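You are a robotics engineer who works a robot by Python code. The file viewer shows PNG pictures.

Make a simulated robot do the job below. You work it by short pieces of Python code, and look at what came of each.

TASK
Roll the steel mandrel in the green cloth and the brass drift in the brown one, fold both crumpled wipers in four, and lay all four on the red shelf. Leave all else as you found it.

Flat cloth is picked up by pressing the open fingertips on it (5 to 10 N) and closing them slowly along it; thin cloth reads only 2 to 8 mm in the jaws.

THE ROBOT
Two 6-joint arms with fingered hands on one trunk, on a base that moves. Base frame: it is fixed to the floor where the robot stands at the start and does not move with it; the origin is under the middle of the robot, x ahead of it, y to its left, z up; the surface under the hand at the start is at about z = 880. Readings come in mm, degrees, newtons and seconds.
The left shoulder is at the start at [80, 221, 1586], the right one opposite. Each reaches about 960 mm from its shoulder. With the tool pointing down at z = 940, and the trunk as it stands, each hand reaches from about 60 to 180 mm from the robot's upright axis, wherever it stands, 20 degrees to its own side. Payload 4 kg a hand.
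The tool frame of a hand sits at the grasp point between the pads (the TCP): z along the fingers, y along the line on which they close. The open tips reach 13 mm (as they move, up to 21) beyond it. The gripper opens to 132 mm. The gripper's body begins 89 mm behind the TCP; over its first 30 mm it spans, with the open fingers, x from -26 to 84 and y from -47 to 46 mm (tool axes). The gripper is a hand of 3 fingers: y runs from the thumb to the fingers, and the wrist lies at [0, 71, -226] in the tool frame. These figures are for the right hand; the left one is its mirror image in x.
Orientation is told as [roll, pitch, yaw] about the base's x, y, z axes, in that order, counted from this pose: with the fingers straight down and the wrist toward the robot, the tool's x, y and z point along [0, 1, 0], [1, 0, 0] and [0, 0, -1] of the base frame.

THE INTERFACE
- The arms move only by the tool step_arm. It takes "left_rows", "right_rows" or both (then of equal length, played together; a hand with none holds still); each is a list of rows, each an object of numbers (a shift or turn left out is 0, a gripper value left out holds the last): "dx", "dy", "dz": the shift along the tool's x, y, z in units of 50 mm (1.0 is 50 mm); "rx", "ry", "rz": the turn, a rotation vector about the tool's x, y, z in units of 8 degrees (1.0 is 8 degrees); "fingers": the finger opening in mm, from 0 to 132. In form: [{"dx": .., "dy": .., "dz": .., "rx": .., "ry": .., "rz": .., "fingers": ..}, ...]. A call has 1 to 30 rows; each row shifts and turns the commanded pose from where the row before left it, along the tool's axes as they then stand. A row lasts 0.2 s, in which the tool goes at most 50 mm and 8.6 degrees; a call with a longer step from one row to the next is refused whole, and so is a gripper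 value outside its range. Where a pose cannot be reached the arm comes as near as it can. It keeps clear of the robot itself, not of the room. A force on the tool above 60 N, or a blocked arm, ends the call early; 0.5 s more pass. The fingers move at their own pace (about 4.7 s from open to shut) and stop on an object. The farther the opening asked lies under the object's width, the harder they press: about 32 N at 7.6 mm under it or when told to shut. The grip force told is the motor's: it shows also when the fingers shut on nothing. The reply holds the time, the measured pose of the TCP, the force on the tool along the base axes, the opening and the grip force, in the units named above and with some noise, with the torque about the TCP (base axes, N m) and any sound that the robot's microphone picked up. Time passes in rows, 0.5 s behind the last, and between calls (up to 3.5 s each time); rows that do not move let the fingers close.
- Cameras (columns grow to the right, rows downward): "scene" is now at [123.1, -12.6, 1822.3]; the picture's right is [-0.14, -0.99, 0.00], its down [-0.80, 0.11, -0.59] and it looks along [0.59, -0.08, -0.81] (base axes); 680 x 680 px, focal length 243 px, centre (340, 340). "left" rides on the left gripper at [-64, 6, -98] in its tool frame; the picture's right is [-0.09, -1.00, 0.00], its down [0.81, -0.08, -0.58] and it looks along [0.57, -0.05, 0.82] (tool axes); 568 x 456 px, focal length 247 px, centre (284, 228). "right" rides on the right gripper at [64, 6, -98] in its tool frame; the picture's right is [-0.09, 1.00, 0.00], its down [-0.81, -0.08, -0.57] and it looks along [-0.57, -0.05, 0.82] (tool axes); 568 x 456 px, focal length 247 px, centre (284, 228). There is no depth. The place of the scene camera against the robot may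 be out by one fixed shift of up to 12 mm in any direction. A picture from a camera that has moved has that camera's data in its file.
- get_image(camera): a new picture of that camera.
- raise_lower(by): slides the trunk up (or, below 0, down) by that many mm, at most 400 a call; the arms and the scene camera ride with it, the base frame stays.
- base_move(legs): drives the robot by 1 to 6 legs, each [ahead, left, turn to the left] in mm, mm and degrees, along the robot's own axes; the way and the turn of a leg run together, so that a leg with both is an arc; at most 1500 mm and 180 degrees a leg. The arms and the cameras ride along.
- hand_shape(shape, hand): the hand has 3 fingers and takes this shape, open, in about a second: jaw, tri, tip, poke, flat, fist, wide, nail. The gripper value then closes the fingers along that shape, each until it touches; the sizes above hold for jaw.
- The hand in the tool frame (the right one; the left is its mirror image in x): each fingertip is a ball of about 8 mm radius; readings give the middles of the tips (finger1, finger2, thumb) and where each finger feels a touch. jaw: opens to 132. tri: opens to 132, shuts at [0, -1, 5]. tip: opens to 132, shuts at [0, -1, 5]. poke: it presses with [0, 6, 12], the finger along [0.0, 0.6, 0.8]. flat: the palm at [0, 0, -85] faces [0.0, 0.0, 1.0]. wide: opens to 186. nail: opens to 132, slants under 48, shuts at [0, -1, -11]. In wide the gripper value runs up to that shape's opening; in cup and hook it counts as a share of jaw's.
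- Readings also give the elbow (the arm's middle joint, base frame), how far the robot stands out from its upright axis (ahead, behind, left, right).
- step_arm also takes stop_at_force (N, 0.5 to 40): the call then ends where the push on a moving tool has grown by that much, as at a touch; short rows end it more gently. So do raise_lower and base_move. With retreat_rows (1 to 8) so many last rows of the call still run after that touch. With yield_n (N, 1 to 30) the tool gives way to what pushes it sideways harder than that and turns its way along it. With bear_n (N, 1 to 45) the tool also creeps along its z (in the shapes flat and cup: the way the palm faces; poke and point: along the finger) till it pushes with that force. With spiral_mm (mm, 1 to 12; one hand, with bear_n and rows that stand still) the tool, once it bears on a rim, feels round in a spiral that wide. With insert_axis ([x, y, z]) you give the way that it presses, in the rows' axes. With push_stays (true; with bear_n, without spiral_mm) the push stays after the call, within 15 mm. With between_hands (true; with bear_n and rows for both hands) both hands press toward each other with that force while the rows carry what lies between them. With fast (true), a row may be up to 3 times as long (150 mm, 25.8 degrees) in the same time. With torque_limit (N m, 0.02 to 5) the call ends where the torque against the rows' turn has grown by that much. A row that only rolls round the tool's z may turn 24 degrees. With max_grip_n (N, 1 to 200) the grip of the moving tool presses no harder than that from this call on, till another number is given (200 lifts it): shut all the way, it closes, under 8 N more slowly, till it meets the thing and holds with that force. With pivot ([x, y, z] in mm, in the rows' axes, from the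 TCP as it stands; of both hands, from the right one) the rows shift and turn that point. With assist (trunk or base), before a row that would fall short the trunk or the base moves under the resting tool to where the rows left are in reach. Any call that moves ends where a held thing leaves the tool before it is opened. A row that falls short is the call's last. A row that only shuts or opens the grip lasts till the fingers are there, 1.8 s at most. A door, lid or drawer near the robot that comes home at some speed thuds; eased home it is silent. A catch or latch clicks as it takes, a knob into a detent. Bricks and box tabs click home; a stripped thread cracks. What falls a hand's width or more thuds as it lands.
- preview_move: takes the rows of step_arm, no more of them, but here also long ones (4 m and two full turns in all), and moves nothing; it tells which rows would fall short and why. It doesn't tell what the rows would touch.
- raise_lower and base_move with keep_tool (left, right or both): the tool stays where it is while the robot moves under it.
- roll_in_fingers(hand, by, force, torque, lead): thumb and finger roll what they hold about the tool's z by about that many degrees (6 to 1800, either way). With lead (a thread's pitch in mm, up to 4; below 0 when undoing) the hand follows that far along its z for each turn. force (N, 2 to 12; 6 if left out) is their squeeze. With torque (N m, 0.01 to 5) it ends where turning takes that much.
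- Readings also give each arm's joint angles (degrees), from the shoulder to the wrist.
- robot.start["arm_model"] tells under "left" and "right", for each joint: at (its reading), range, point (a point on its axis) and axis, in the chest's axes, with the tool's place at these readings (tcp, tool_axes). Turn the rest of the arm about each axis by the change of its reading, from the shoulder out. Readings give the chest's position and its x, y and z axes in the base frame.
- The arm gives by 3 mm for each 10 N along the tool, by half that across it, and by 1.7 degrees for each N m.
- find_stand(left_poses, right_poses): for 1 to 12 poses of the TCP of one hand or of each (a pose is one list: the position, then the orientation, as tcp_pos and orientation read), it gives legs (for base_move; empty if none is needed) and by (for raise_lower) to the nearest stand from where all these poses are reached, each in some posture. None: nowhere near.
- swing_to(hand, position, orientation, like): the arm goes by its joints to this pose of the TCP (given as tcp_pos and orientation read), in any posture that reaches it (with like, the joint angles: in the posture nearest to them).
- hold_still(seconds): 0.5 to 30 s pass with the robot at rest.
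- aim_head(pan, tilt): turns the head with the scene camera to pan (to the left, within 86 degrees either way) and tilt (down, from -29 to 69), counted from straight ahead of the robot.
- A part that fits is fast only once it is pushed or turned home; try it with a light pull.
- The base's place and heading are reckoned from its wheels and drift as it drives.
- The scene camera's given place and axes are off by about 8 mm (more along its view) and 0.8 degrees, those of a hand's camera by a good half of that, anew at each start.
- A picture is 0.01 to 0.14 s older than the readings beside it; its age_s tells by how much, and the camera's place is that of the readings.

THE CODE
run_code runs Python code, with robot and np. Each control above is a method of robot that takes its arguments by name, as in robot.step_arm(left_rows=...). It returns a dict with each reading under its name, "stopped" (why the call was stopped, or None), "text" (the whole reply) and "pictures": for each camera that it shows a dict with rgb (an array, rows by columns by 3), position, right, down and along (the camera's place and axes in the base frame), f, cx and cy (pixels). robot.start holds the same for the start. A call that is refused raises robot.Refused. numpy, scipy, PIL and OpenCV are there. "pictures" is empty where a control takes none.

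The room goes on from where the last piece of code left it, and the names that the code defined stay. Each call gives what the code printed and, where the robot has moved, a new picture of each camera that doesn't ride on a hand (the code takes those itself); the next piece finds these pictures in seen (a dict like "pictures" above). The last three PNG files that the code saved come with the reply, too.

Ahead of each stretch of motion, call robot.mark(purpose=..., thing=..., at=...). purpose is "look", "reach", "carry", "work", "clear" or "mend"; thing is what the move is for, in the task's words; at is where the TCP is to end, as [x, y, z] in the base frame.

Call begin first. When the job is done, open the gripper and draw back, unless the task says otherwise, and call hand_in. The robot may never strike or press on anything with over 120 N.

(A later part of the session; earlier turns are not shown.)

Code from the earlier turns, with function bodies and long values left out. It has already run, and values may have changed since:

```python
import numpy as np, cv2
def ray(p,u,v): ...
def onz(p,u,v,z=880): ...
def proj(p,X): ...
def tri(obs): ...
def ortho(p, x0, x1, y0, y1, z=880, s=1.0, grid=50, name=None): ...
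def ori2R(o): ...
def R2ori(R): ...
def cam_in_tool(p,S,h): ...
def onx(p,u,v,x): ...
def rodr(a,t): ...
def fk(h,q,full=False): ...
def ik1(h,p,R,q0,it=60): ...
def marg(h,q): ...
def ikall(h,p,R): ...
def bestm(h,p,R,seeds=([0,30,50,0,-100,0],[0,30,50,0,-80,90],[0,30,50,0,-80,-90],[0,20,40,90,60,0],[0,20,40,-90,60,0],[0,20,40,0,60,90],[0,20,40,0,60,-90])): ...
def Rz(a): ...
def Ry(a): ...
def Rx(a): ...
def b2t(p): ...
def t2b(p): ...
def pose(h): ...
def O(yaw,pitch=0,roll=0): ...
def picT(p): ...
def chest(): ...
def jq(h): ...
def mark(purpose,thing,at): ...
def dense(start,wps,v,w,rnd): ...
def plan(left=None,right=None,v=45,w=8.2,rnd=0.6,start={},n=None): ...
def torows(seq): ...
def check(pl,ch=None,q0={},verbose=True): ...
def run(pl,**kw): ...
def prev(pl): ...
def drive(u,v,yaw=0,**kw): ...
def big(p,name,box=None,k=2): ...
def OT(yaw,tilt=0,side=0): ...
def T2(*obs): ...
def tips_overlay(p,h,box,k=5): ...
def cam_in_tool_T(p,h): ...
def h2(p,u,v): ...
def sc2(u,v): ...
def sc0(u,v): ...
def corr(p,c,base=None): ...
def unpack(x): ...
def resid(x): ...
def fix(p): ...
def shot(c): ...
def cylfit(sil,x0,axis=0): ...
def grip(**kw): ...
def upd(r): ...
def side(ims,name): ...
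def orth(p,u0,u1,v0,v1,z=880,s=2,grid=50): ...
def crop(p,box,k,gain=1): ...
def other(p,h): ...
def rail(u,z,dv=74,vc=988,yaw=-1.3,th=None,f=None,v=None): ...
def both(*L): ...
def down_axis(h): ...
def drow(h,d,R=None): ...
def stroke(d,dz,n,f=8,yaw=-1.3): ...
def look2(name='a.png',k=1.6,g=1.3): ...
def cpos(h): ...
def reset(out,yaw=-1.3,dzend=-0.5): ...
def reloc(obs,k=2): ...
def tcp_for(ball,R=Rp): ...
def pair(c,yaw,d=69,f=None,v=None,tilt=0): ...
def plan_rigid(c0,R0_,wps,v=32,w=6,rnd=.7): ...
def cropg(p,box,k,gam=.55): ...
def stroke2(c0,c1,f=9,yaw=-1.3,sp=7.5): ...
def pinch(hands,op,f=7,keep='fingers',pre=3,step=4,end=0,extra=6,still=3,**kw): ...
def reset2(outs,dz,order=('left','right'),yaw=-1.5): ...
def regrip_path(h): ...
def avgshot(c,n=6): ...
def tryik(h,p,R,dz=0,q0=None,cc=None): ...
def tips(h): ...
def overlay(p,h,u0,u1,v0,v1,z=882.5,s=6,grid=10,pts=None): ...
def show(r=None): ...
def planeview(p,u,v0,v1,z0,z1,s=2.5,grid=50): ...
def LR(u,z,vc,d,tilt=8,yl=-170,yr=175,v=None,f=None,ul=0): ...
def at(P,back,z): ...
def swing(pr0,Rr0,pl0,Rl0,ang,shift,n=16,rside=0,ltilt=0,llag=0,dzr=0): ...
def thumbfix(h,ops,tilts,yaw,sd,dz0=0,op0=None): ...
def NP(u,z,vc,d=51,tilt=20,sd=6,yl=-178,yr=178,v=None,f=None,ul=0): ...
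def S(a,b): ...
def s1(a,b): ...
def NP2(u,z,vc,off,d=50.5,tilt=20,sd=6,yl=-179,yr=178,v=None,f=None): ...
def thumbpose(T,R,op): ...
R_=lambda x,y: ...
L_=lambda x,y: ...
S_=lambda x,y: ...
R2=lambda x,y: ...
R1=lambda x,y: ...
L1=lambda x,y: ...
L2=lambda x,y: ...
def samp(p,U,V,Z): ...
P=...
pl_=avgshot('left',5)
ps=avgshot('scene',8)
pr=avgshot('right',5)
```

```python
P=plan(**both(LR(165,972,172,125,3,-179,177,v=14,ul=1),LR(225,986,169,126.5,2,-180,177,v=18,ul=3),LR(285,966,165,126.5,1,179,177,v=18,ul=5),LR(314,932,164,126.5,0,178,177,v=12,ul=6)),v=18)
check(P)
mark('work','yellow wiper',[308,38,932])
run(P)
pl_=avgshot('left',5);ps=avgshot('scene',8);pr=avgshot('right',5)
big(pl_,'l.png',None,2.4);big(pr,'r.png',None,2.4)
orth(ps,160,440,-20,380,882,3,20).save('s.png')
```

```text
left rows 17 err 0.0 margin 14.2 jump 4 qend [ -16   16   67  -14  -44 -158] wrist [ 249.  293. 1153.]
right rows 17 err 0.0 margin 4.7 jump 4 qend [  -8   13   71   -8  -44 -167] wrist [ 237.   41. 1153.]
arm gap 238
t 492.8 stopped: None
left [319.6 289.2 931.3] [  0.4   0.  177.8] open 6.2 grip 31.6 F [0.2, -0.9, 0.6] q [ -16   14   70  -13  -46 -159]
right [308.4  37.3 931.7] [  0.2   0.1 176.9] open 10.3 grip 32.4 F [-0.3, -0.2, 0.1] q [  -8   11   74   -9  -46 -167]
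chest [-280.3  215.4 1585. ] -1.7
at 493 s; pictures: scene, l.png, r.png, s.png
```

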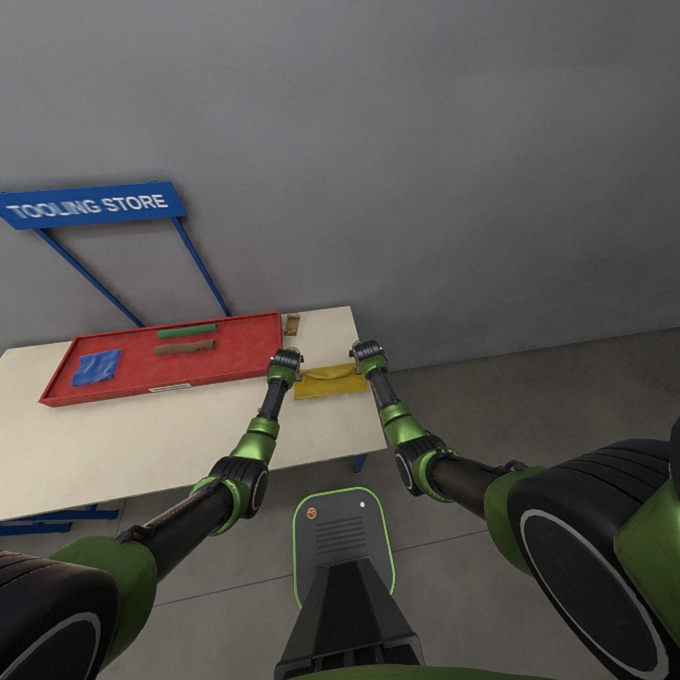

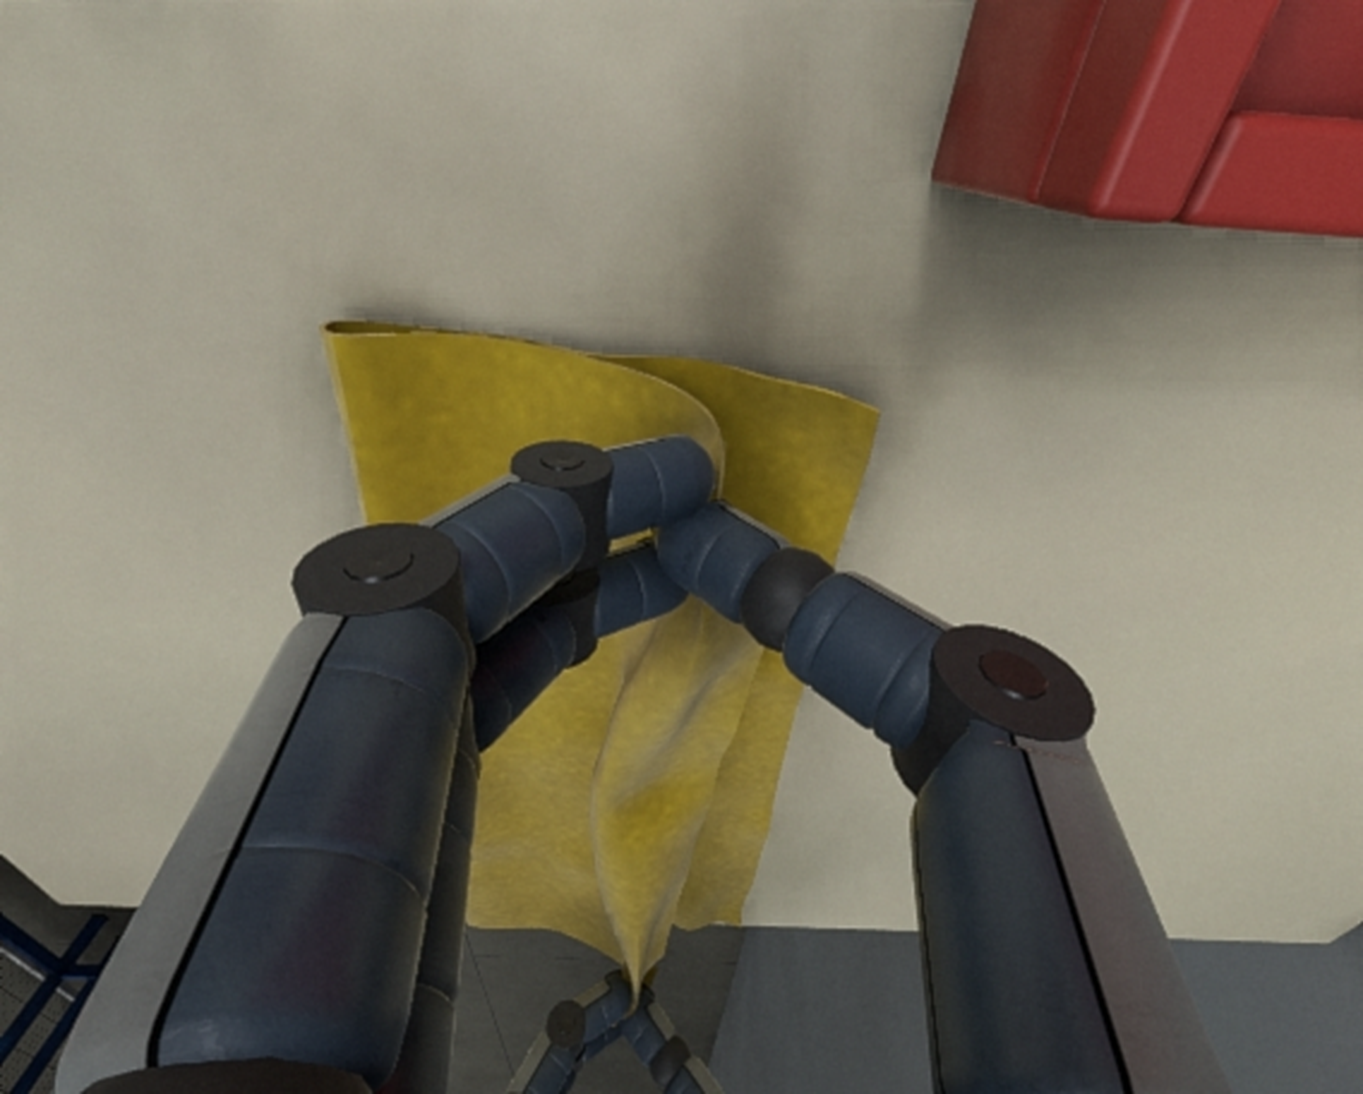

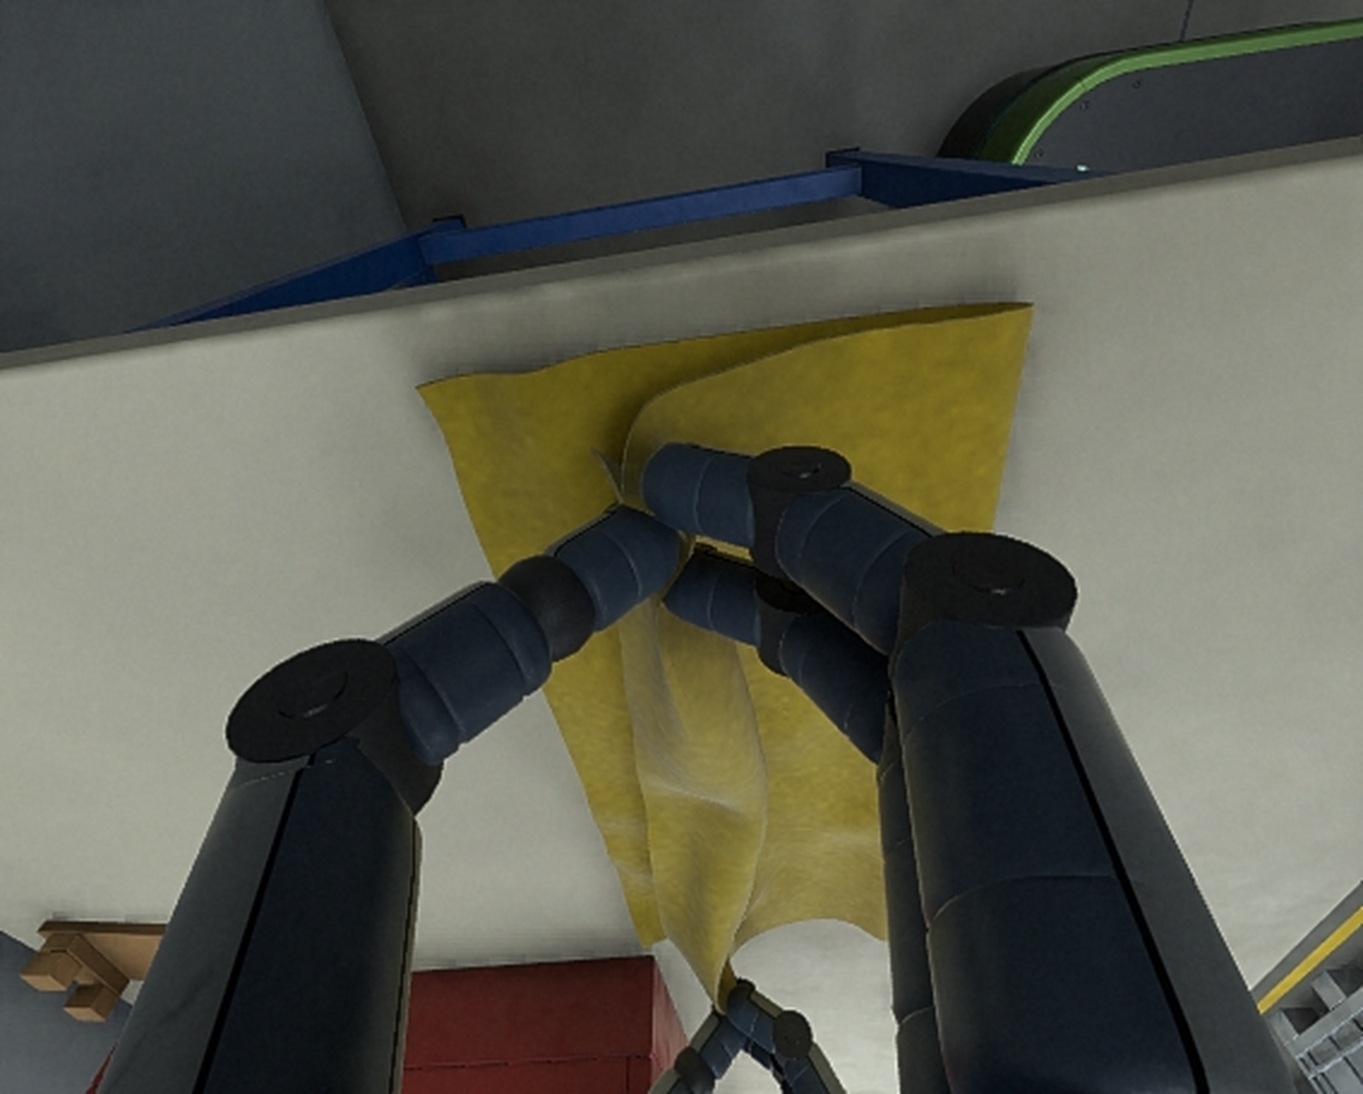

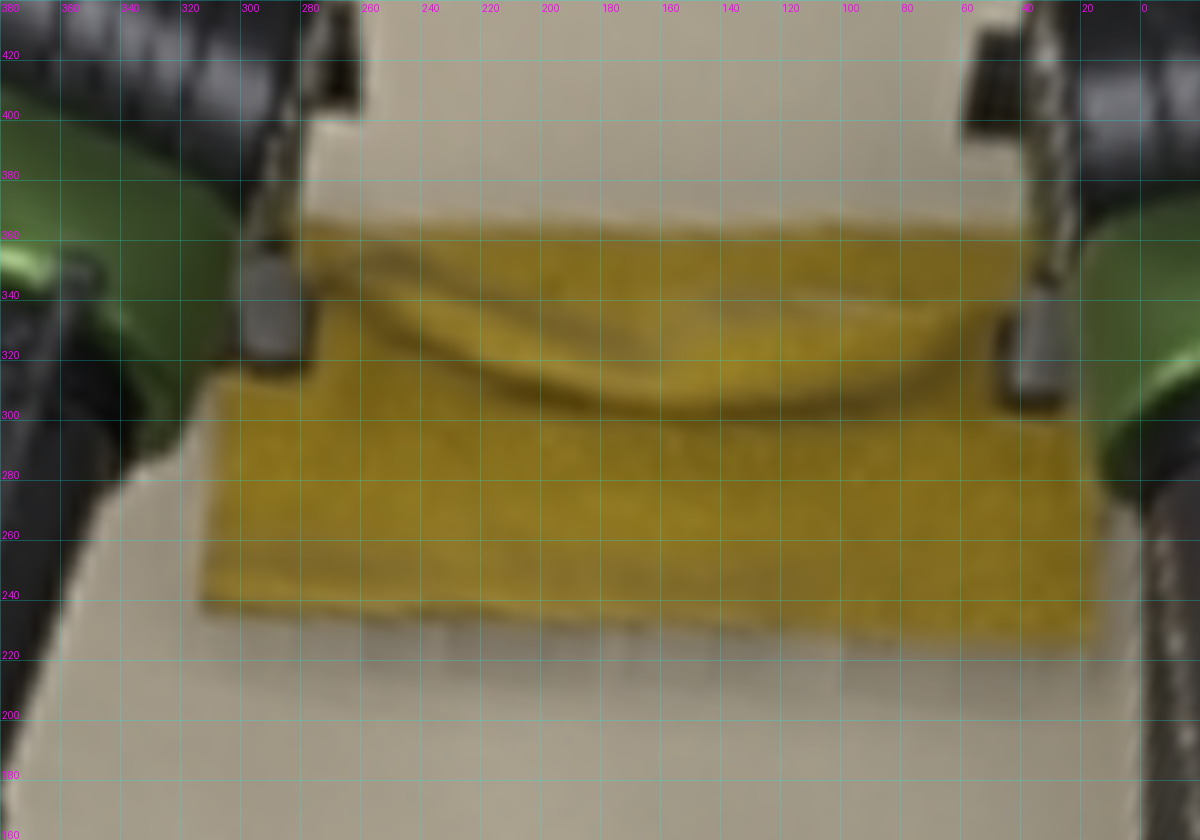

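```python
f=lambda p,x,y,z:np.round(onz(p,x/2.4,y/2.4,z),1)
print('L corner',f(pl_,880,410,882),'crease',f(pl_,324,328,885),'lower edge',f(pl_,650,356,882))
print('R corner',f(pr,416,387,882),'crease',f(pr,1032,305,885),'lower edge',f(pr,620,350,882))
def onv(p,x,y,v):
    d=ray(p,x/2.4,y/2.4);o=np.array(p['position']);return o+d*(v-o[1])/d[1]
for nm,p,pts,v0,v1 in(('R',pr,[(1032,307),(950,318),(870,330),(790,350),(700,380),(650,402),(628,435),(622,480)],17,19),('L',pl_,[(326,333),(430,336),(520,340),(600,357),(660,378),(705,405),(722,440),(720,490)],313,307)):
    Q=np.array([onv(p,x,y,v) for (x,y),v in zip(pts,np.linspace(v0,v1,len(pts)))]);print(nm,np.round(Q).tolist(),np.linalg.norm(np.diff(Q,axis=0),axis=1).sum())
print(tri([(pl_,690/2.4,850/2.4),(pr,648/2.4,770/2.4)]))
side([overlay(pl_,'left',210,390,230,330,z=882,s=5),overlay(pr,'right',210,390,-10,90,z=882,s=5)],'o.png')
```

```text
L corner [366.4 297.6 882. ] crease [232.6 310.9 885. ] lower edge [307.6 307.9 882. ]
R corner [367.9  16.3 882. ] crease [224.6  18.  885. ] lower edge [317.1  14.9 882. ]
R [[227.0, 17.0, 890.0], [243.0, 17.0, 888.0], [260.0, 18.0, 887.0], [279.0, 18.0, 892.0], [299.0, 18.0, 901.0], [310.0, 18.0, 909.0], [313.0, 19.0, 923.0], [313.0, 19.0, 940.0]] 119.34910076056855
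L [[239.0, 313.0, 895.0], [259.0, 312.0, 890.0], [278.0, 311.0, 887.0], [297.0, 310.0, 893.0], [311.0, 310.0, 902.0], [320.0, 309.0, 913.0], [323.0, 308.0, 927.0], [321.0, 307.0, 944.0]] 122.37579160498342
(array([329.7, 134.4, 910.7]), [array([1.3, 0.4]), array([ 1.6, -0.4])])
at 493 s; pictures: o.png
```

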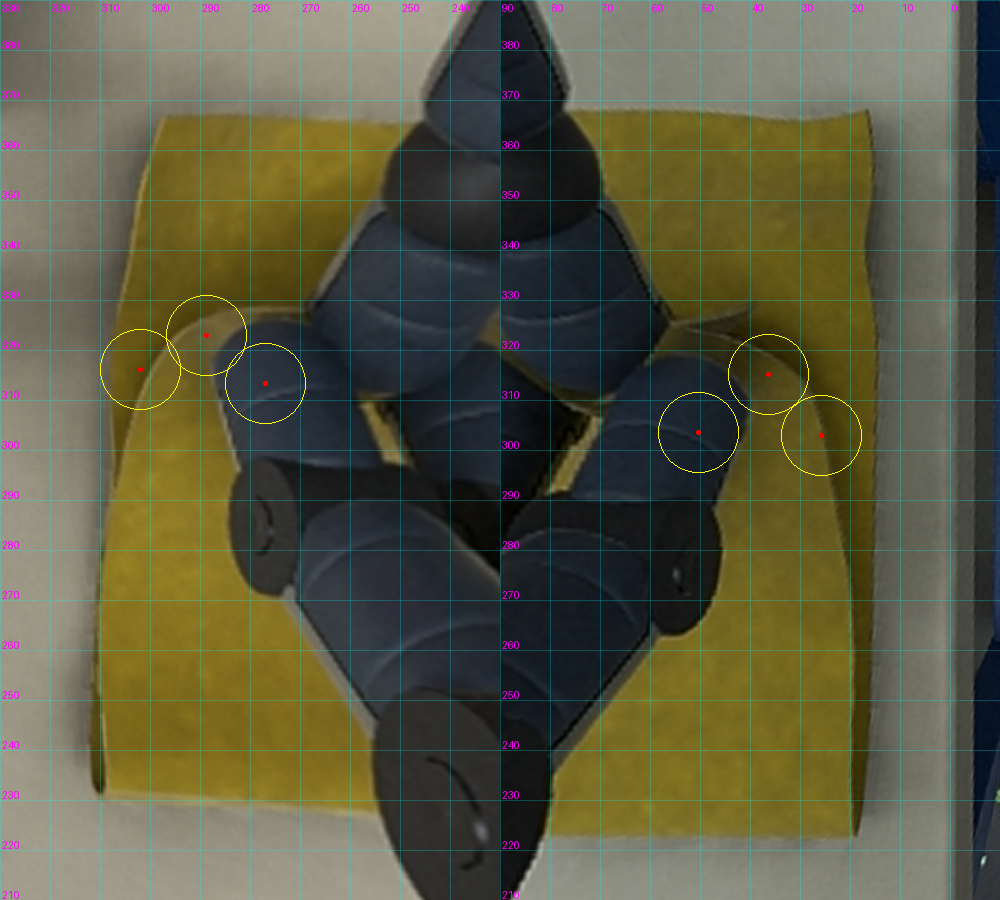

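```python
P=plan(left=[([321,289.5,915],OT(178),None),([322,289.5,901],OT(178),None)],right=[([308,39,915],OT(177),None),([308,40,901],OT(177),None)],v=8)
mark('work','yellow wiper',[308,40,901])
run(P)
pl_=avgshot('left',5);ps=avgshot('scene',8);pr=avgshot('right',5)
side([crop(pl_,(110,90,450,420),2.8,1.3),crop(pr,(110,90,450,420),2.8,1.3)],'l.png')
side([overlay(pl_,'left',210,390,230,330,z=882,s=5),overlay(pr,'right',210,390,-10,90,z=882,s=5)],'o.png')
orth(ps,160,440,-20,380,882,3,20).save('s.png')
```

```text
t 494.6 stopped: None
left [321.8 290.  900.6] [ -0.1   0.  177.8] open 6.2 grip 32.0 F [-0.1, -1.4, 1.3] q [ -16   16   62  -16  -40 -156]
right [308.6  39.8 901.8] [  0.1   0.1 176.9] open 10.3 grip 32.4 F [0.5, 0.3, 0.5] q [  -8   13   67  -10  -40 -165]
chest [-280.3  215.6 1585. ] -1.7
at 495 s; pictures: scene, l.png, o.png, s.png
```

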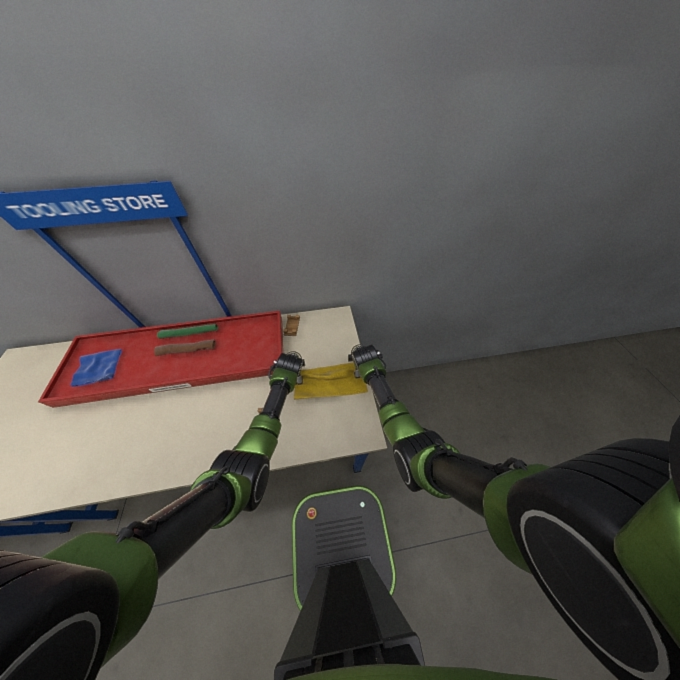

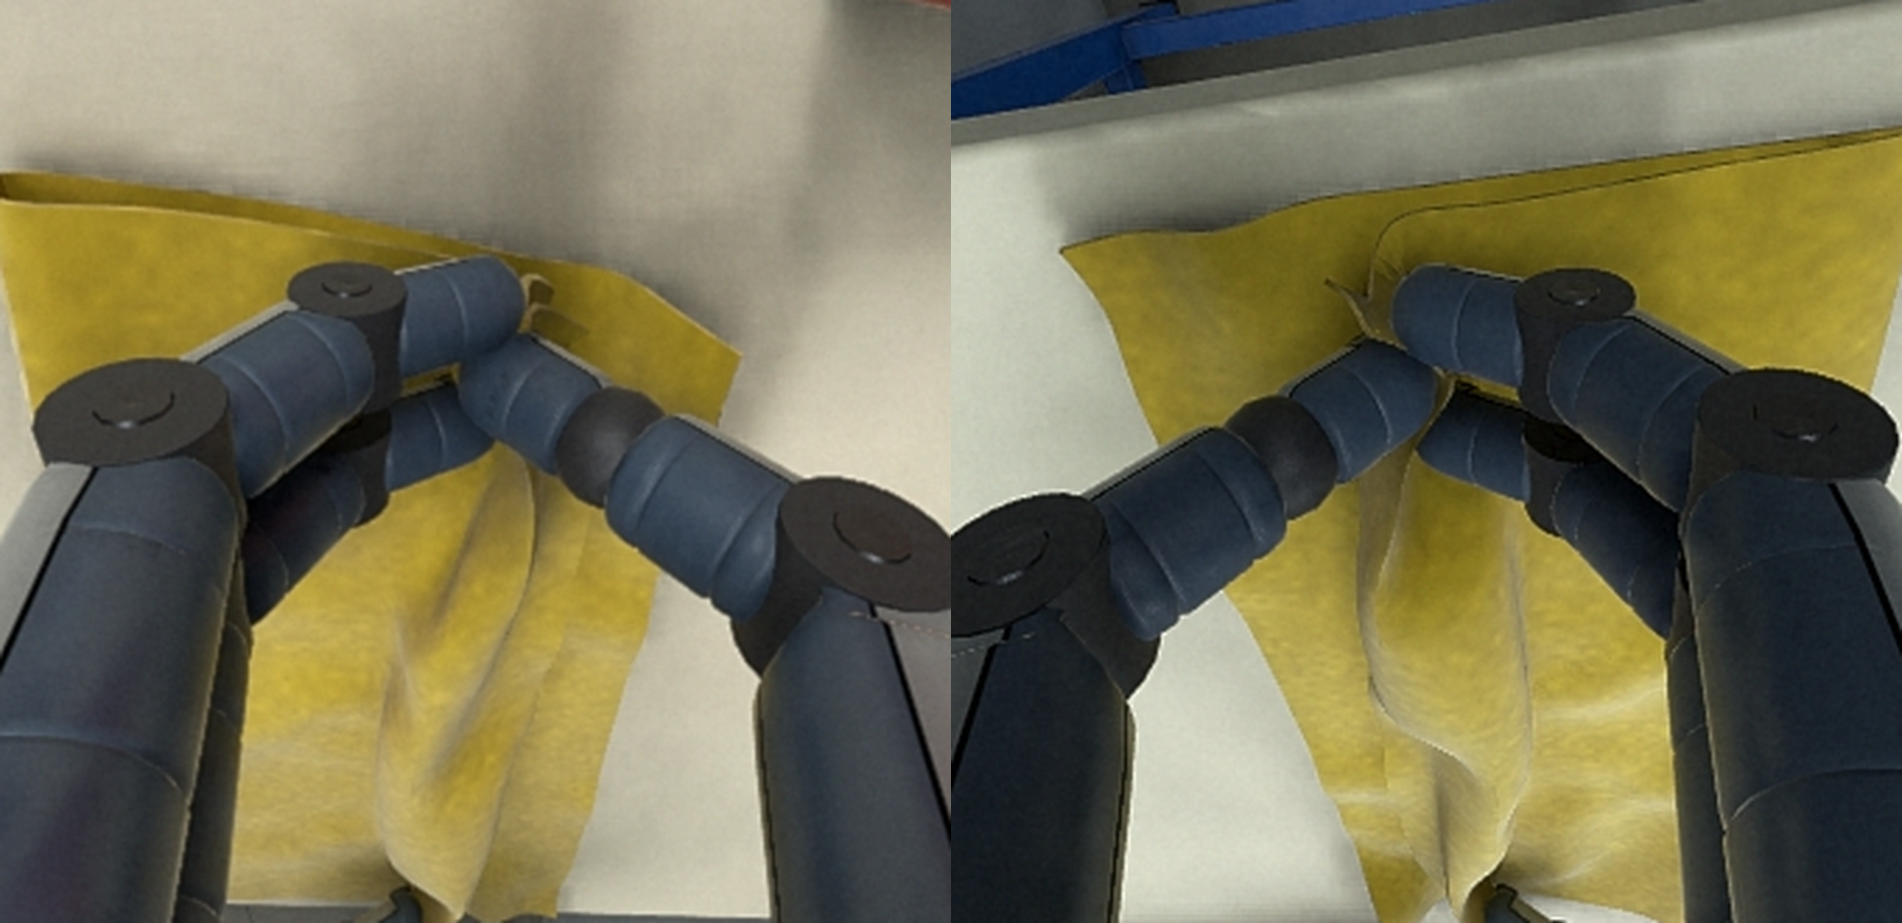

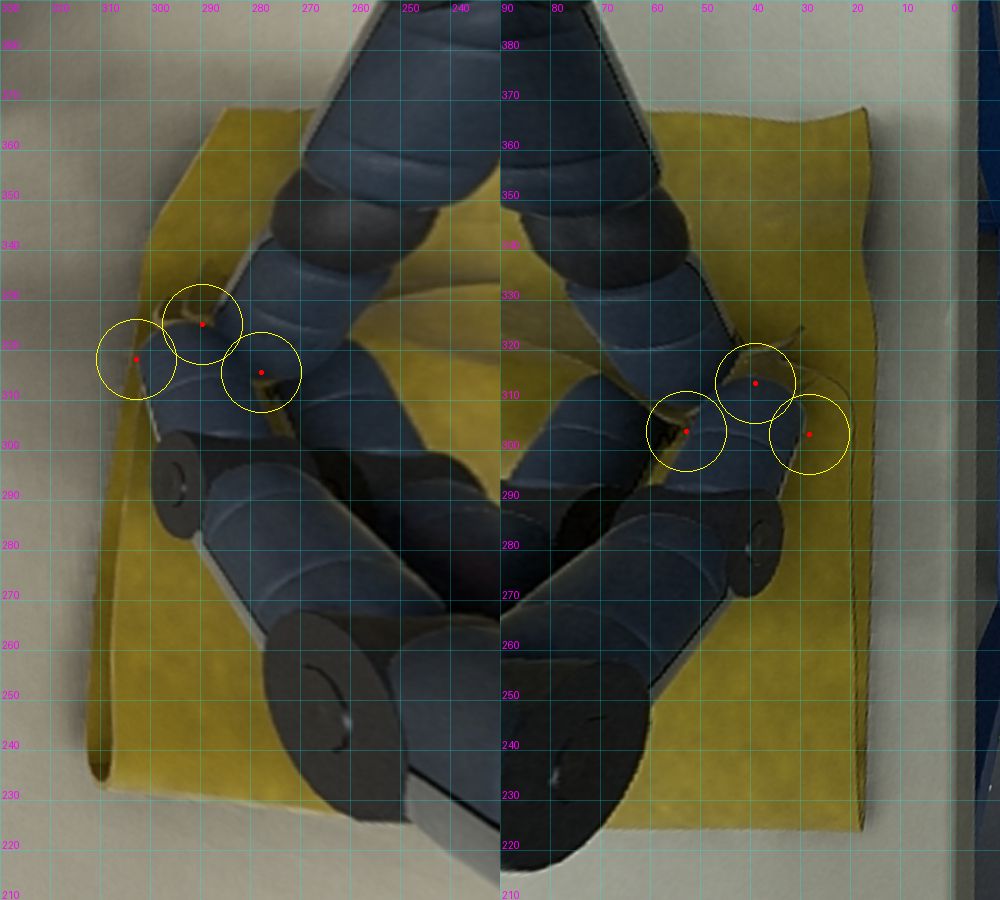

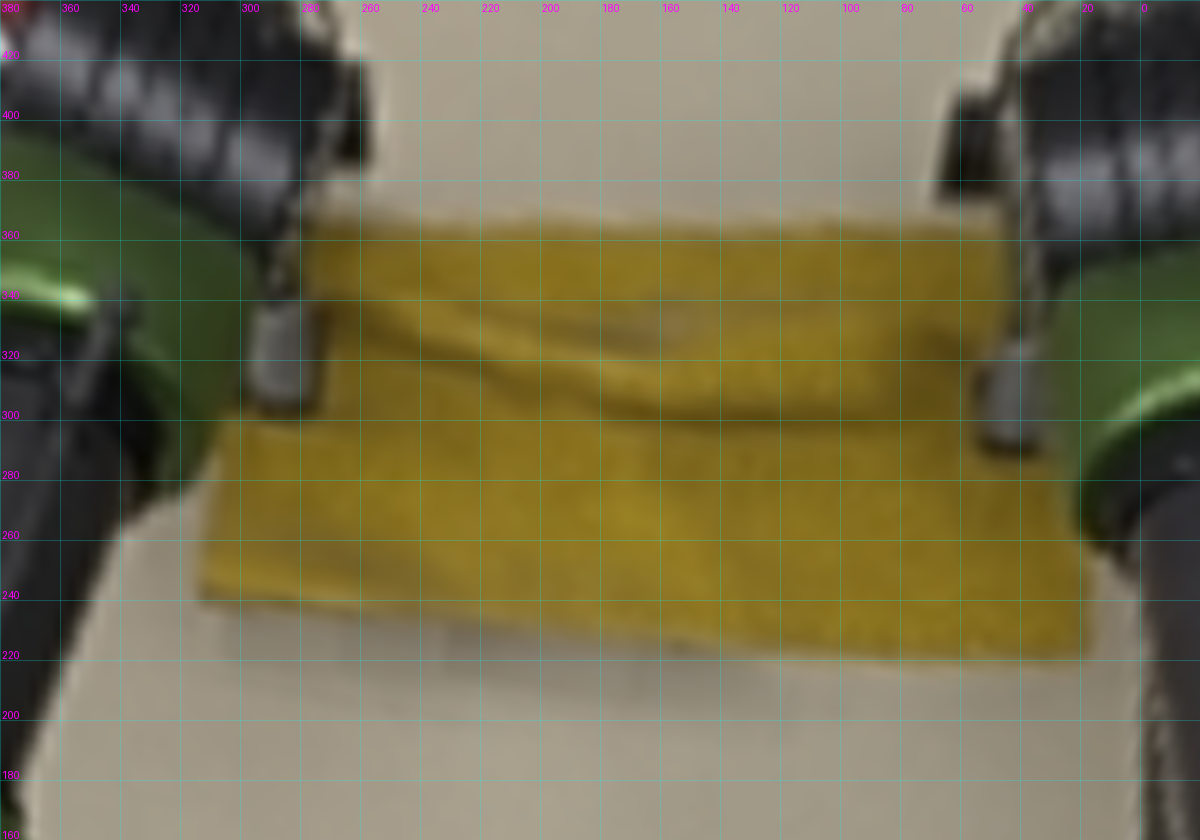

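```python
P=plan(left=[([323,289.5,899],OT(178),8,3),([332,289.5,899.5],OT(178),26,2.2),([332,289,925],OT(178),30,10),([322,285,950],OT(180),40,14)],
       right=[([311,40,899],OT(177),11,3),([320,39.6,899.5],OT(177),28,2.2),([320,39.6,925],OT(177),30,10),([305,42,950],OT(168),30,14)],v=10,rnd=0.3)
check(P)
mark('clear','yellow wiper',[305,42,950])
run(P)
pl_=avgshot('left',5);ps=avgshot('scene',8);pr=avgshot('right',5)
side([crop(pl_,(110,90,450,420),2.8,1.3),crop(pr,(110,90,450,420),2.8,1.3)],'l.png')
side([overlay(pl_,'left',210,390,160,330,z=883,s=5),overlay(pr,'right',210,390,-10,160,z=883,s=5)],'o.png')
orth(ps,160,440,-20,380,882,3,20).save('s.png')
```

```text
left rows 12 err 0.0 margin 14.9 jump 4 qend [ -17   15   70  -16  -48 -155] wrist [ 251.  285. 1171.]
right rows 12 err 0.0 margin 6.1 jump 6 qend [ -10   12   75  -17  -50 -153] wrist [ 236.   57. 1171.]
arm gap 229
t 497.6 stopped: None
left [322.9 284.4 949.6] [   0.     0.  -179.9] open 38.9 grip 0.0 F [0.3, -0.5, 0.4] q [ -17   15   72  -16  -50 -155]
right [305.1  41.6 948.7] [ -0.3  -0.3 168.1] open 29.2 grip 0.0 F [-0.2, -0.3, -0.6] q [ -10   11   78  -16  -51 -154]
chest [-279.7  215.3 1585. ] -1.7
at 498 s; pictures: scene, l.png, o.png, s.png
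```

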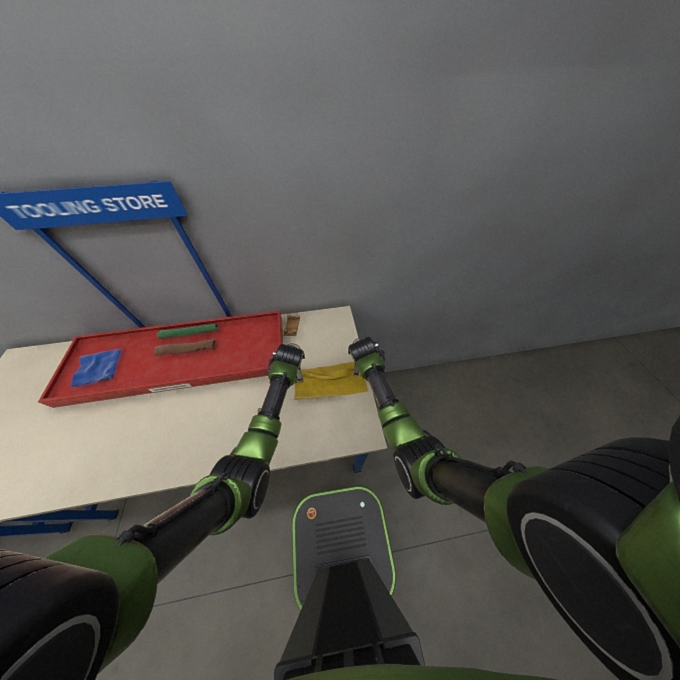

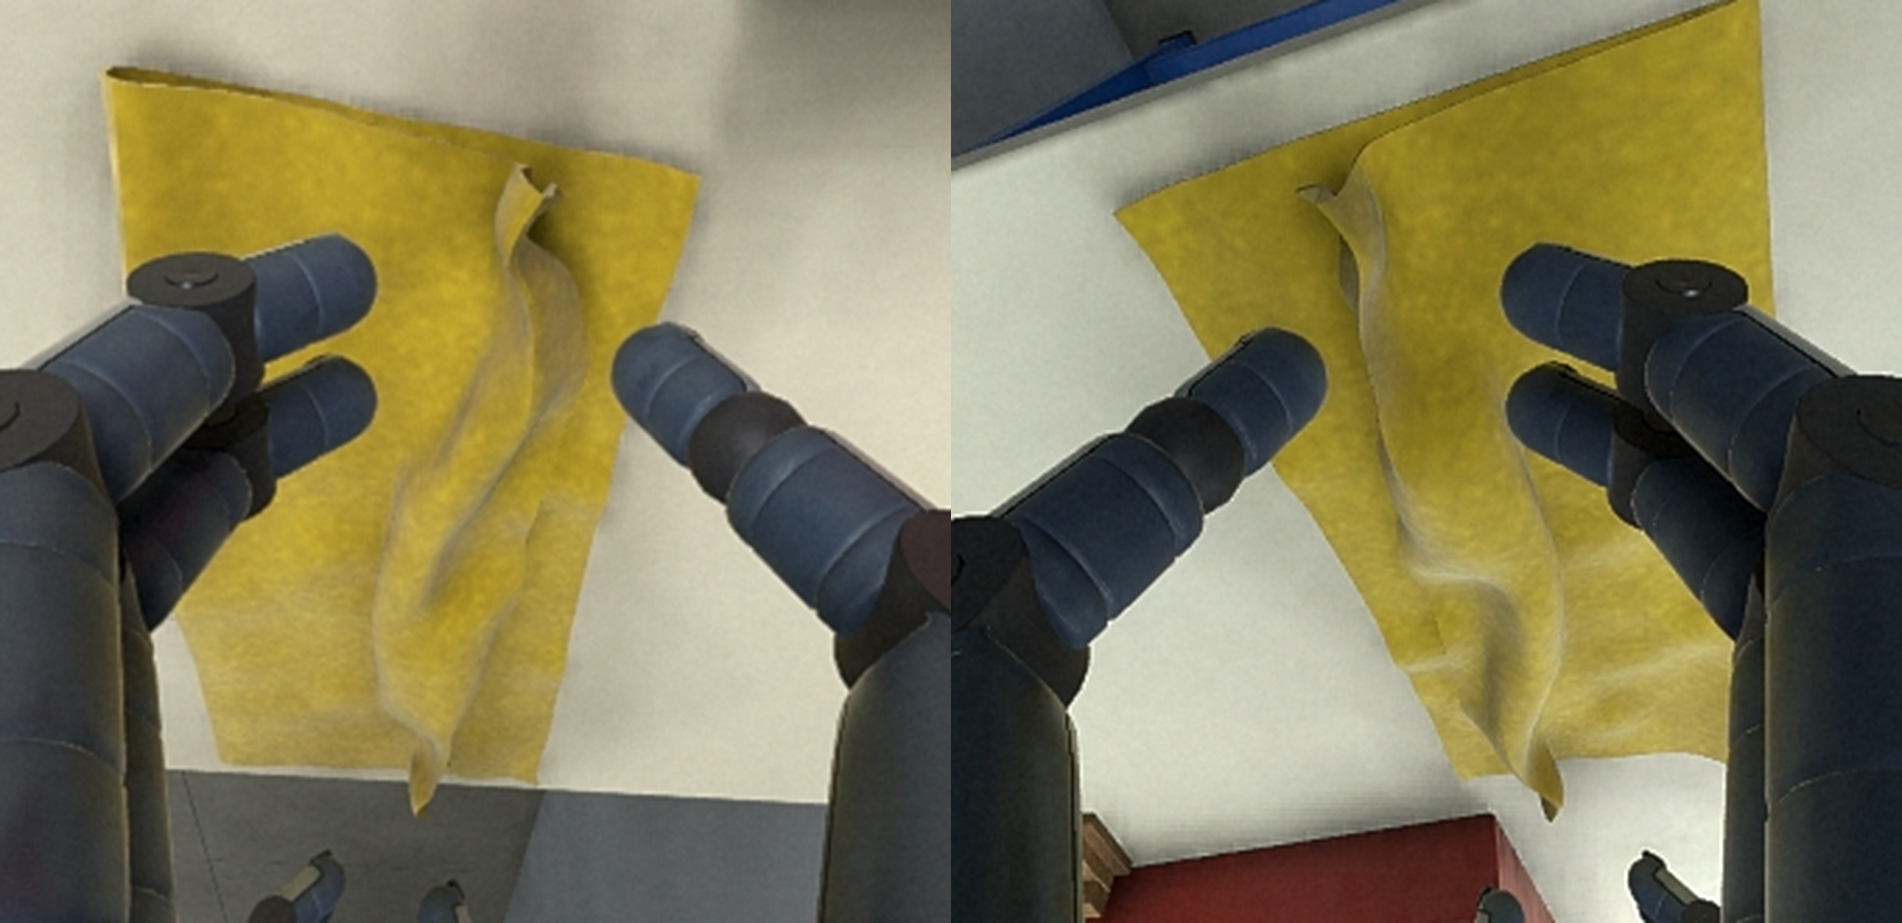

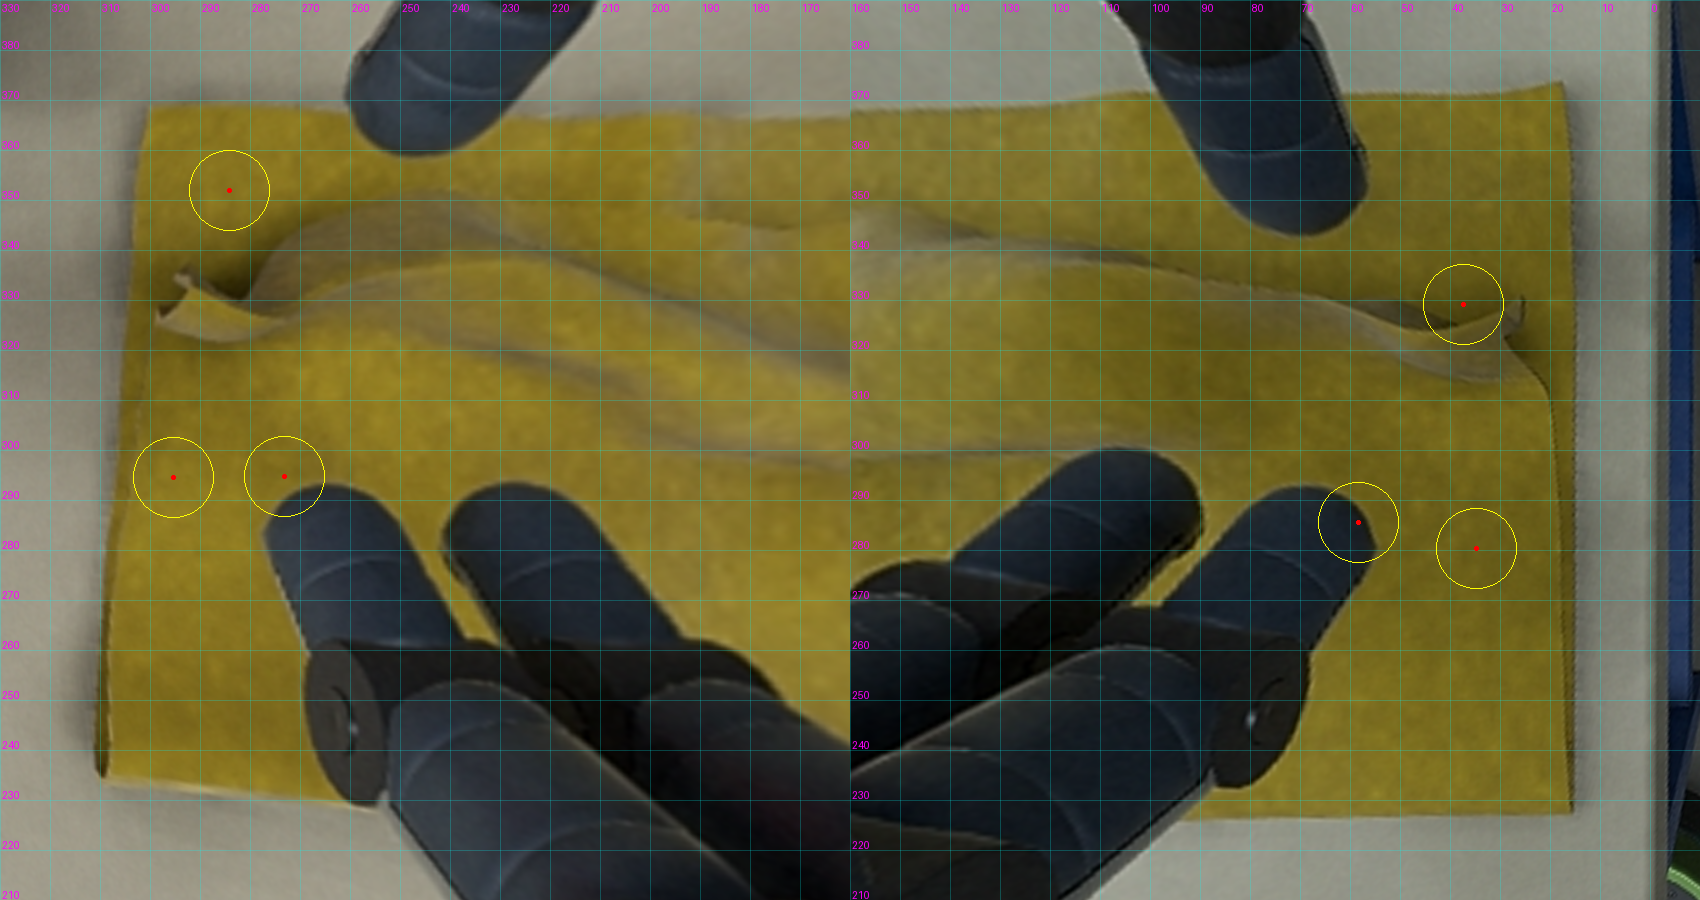

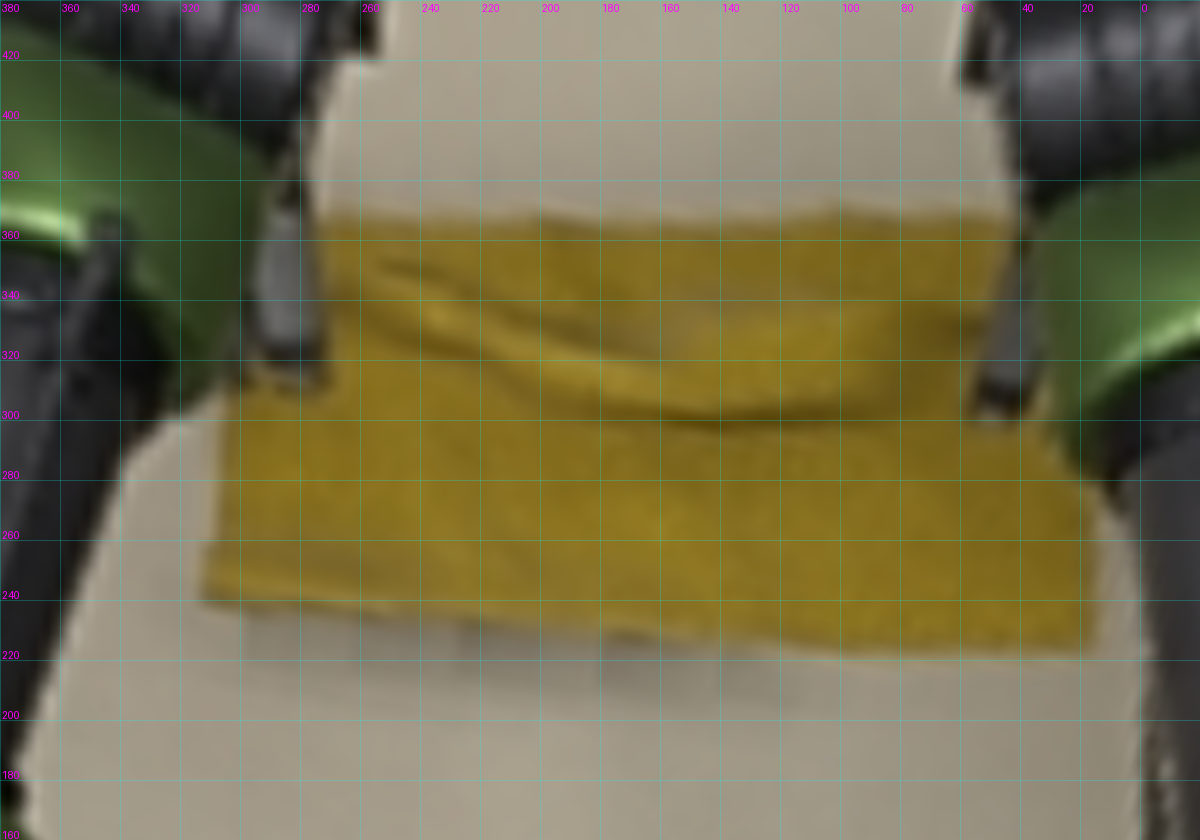

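```python
P=plan(right=[([270,44,945],OT(125),26),([245.5,43,915],OT(89),26)],left=[([300,278,945],OT(180),56),([288,275,935],OT(180),62)],v=14)
check(P)
mark('reach','yellow wiper',[245.5,43,915])
run(P)
pl_=avgshot('left',5);ps=avgshot('scene',8);pr=avgshot('right',5)
big(pl_,'l.png',None,2.4)
side([overlay(pl_,'left',210,390,160,330,z=883,s=5),overlay(pr,'right',210,390,-10,160,z=883,s=5)],'o.png')
orth(ps,160,440,-20,380,882,3,20).save('s.png')
```

```text
left rows 13 err 0.0 margin 17.1 jump 2 qend [ -19   11   74  -18  -48 -151] wrist [ 217.  275. 1156.]
right rows 13 err 0.0 margin 18.2 jump 10 qend [-17  17  62 -38 -91 -71] wrist [ 247.  114. 1136.]
arm gap 162
t 501.0 stopped: None
left [287.5 275.  935.7] [   0.    -0.1 -179.9] open 61.5 grip 0.1 F [0.4, -1.0, 0.7] q [ -19   10   76  -18  -50 -152]
right [245.6  43.2 915.7] [ 0.  0. 89.] open 26.1 grip 0.1 F [0.3, 0.1, -0.5] q [-17  16  65 -38 -93 -72]
chest [-280.3  215.4 1585. ] -1.7
at 501 s; pictures: scene, l.png, o.png, s.png
```

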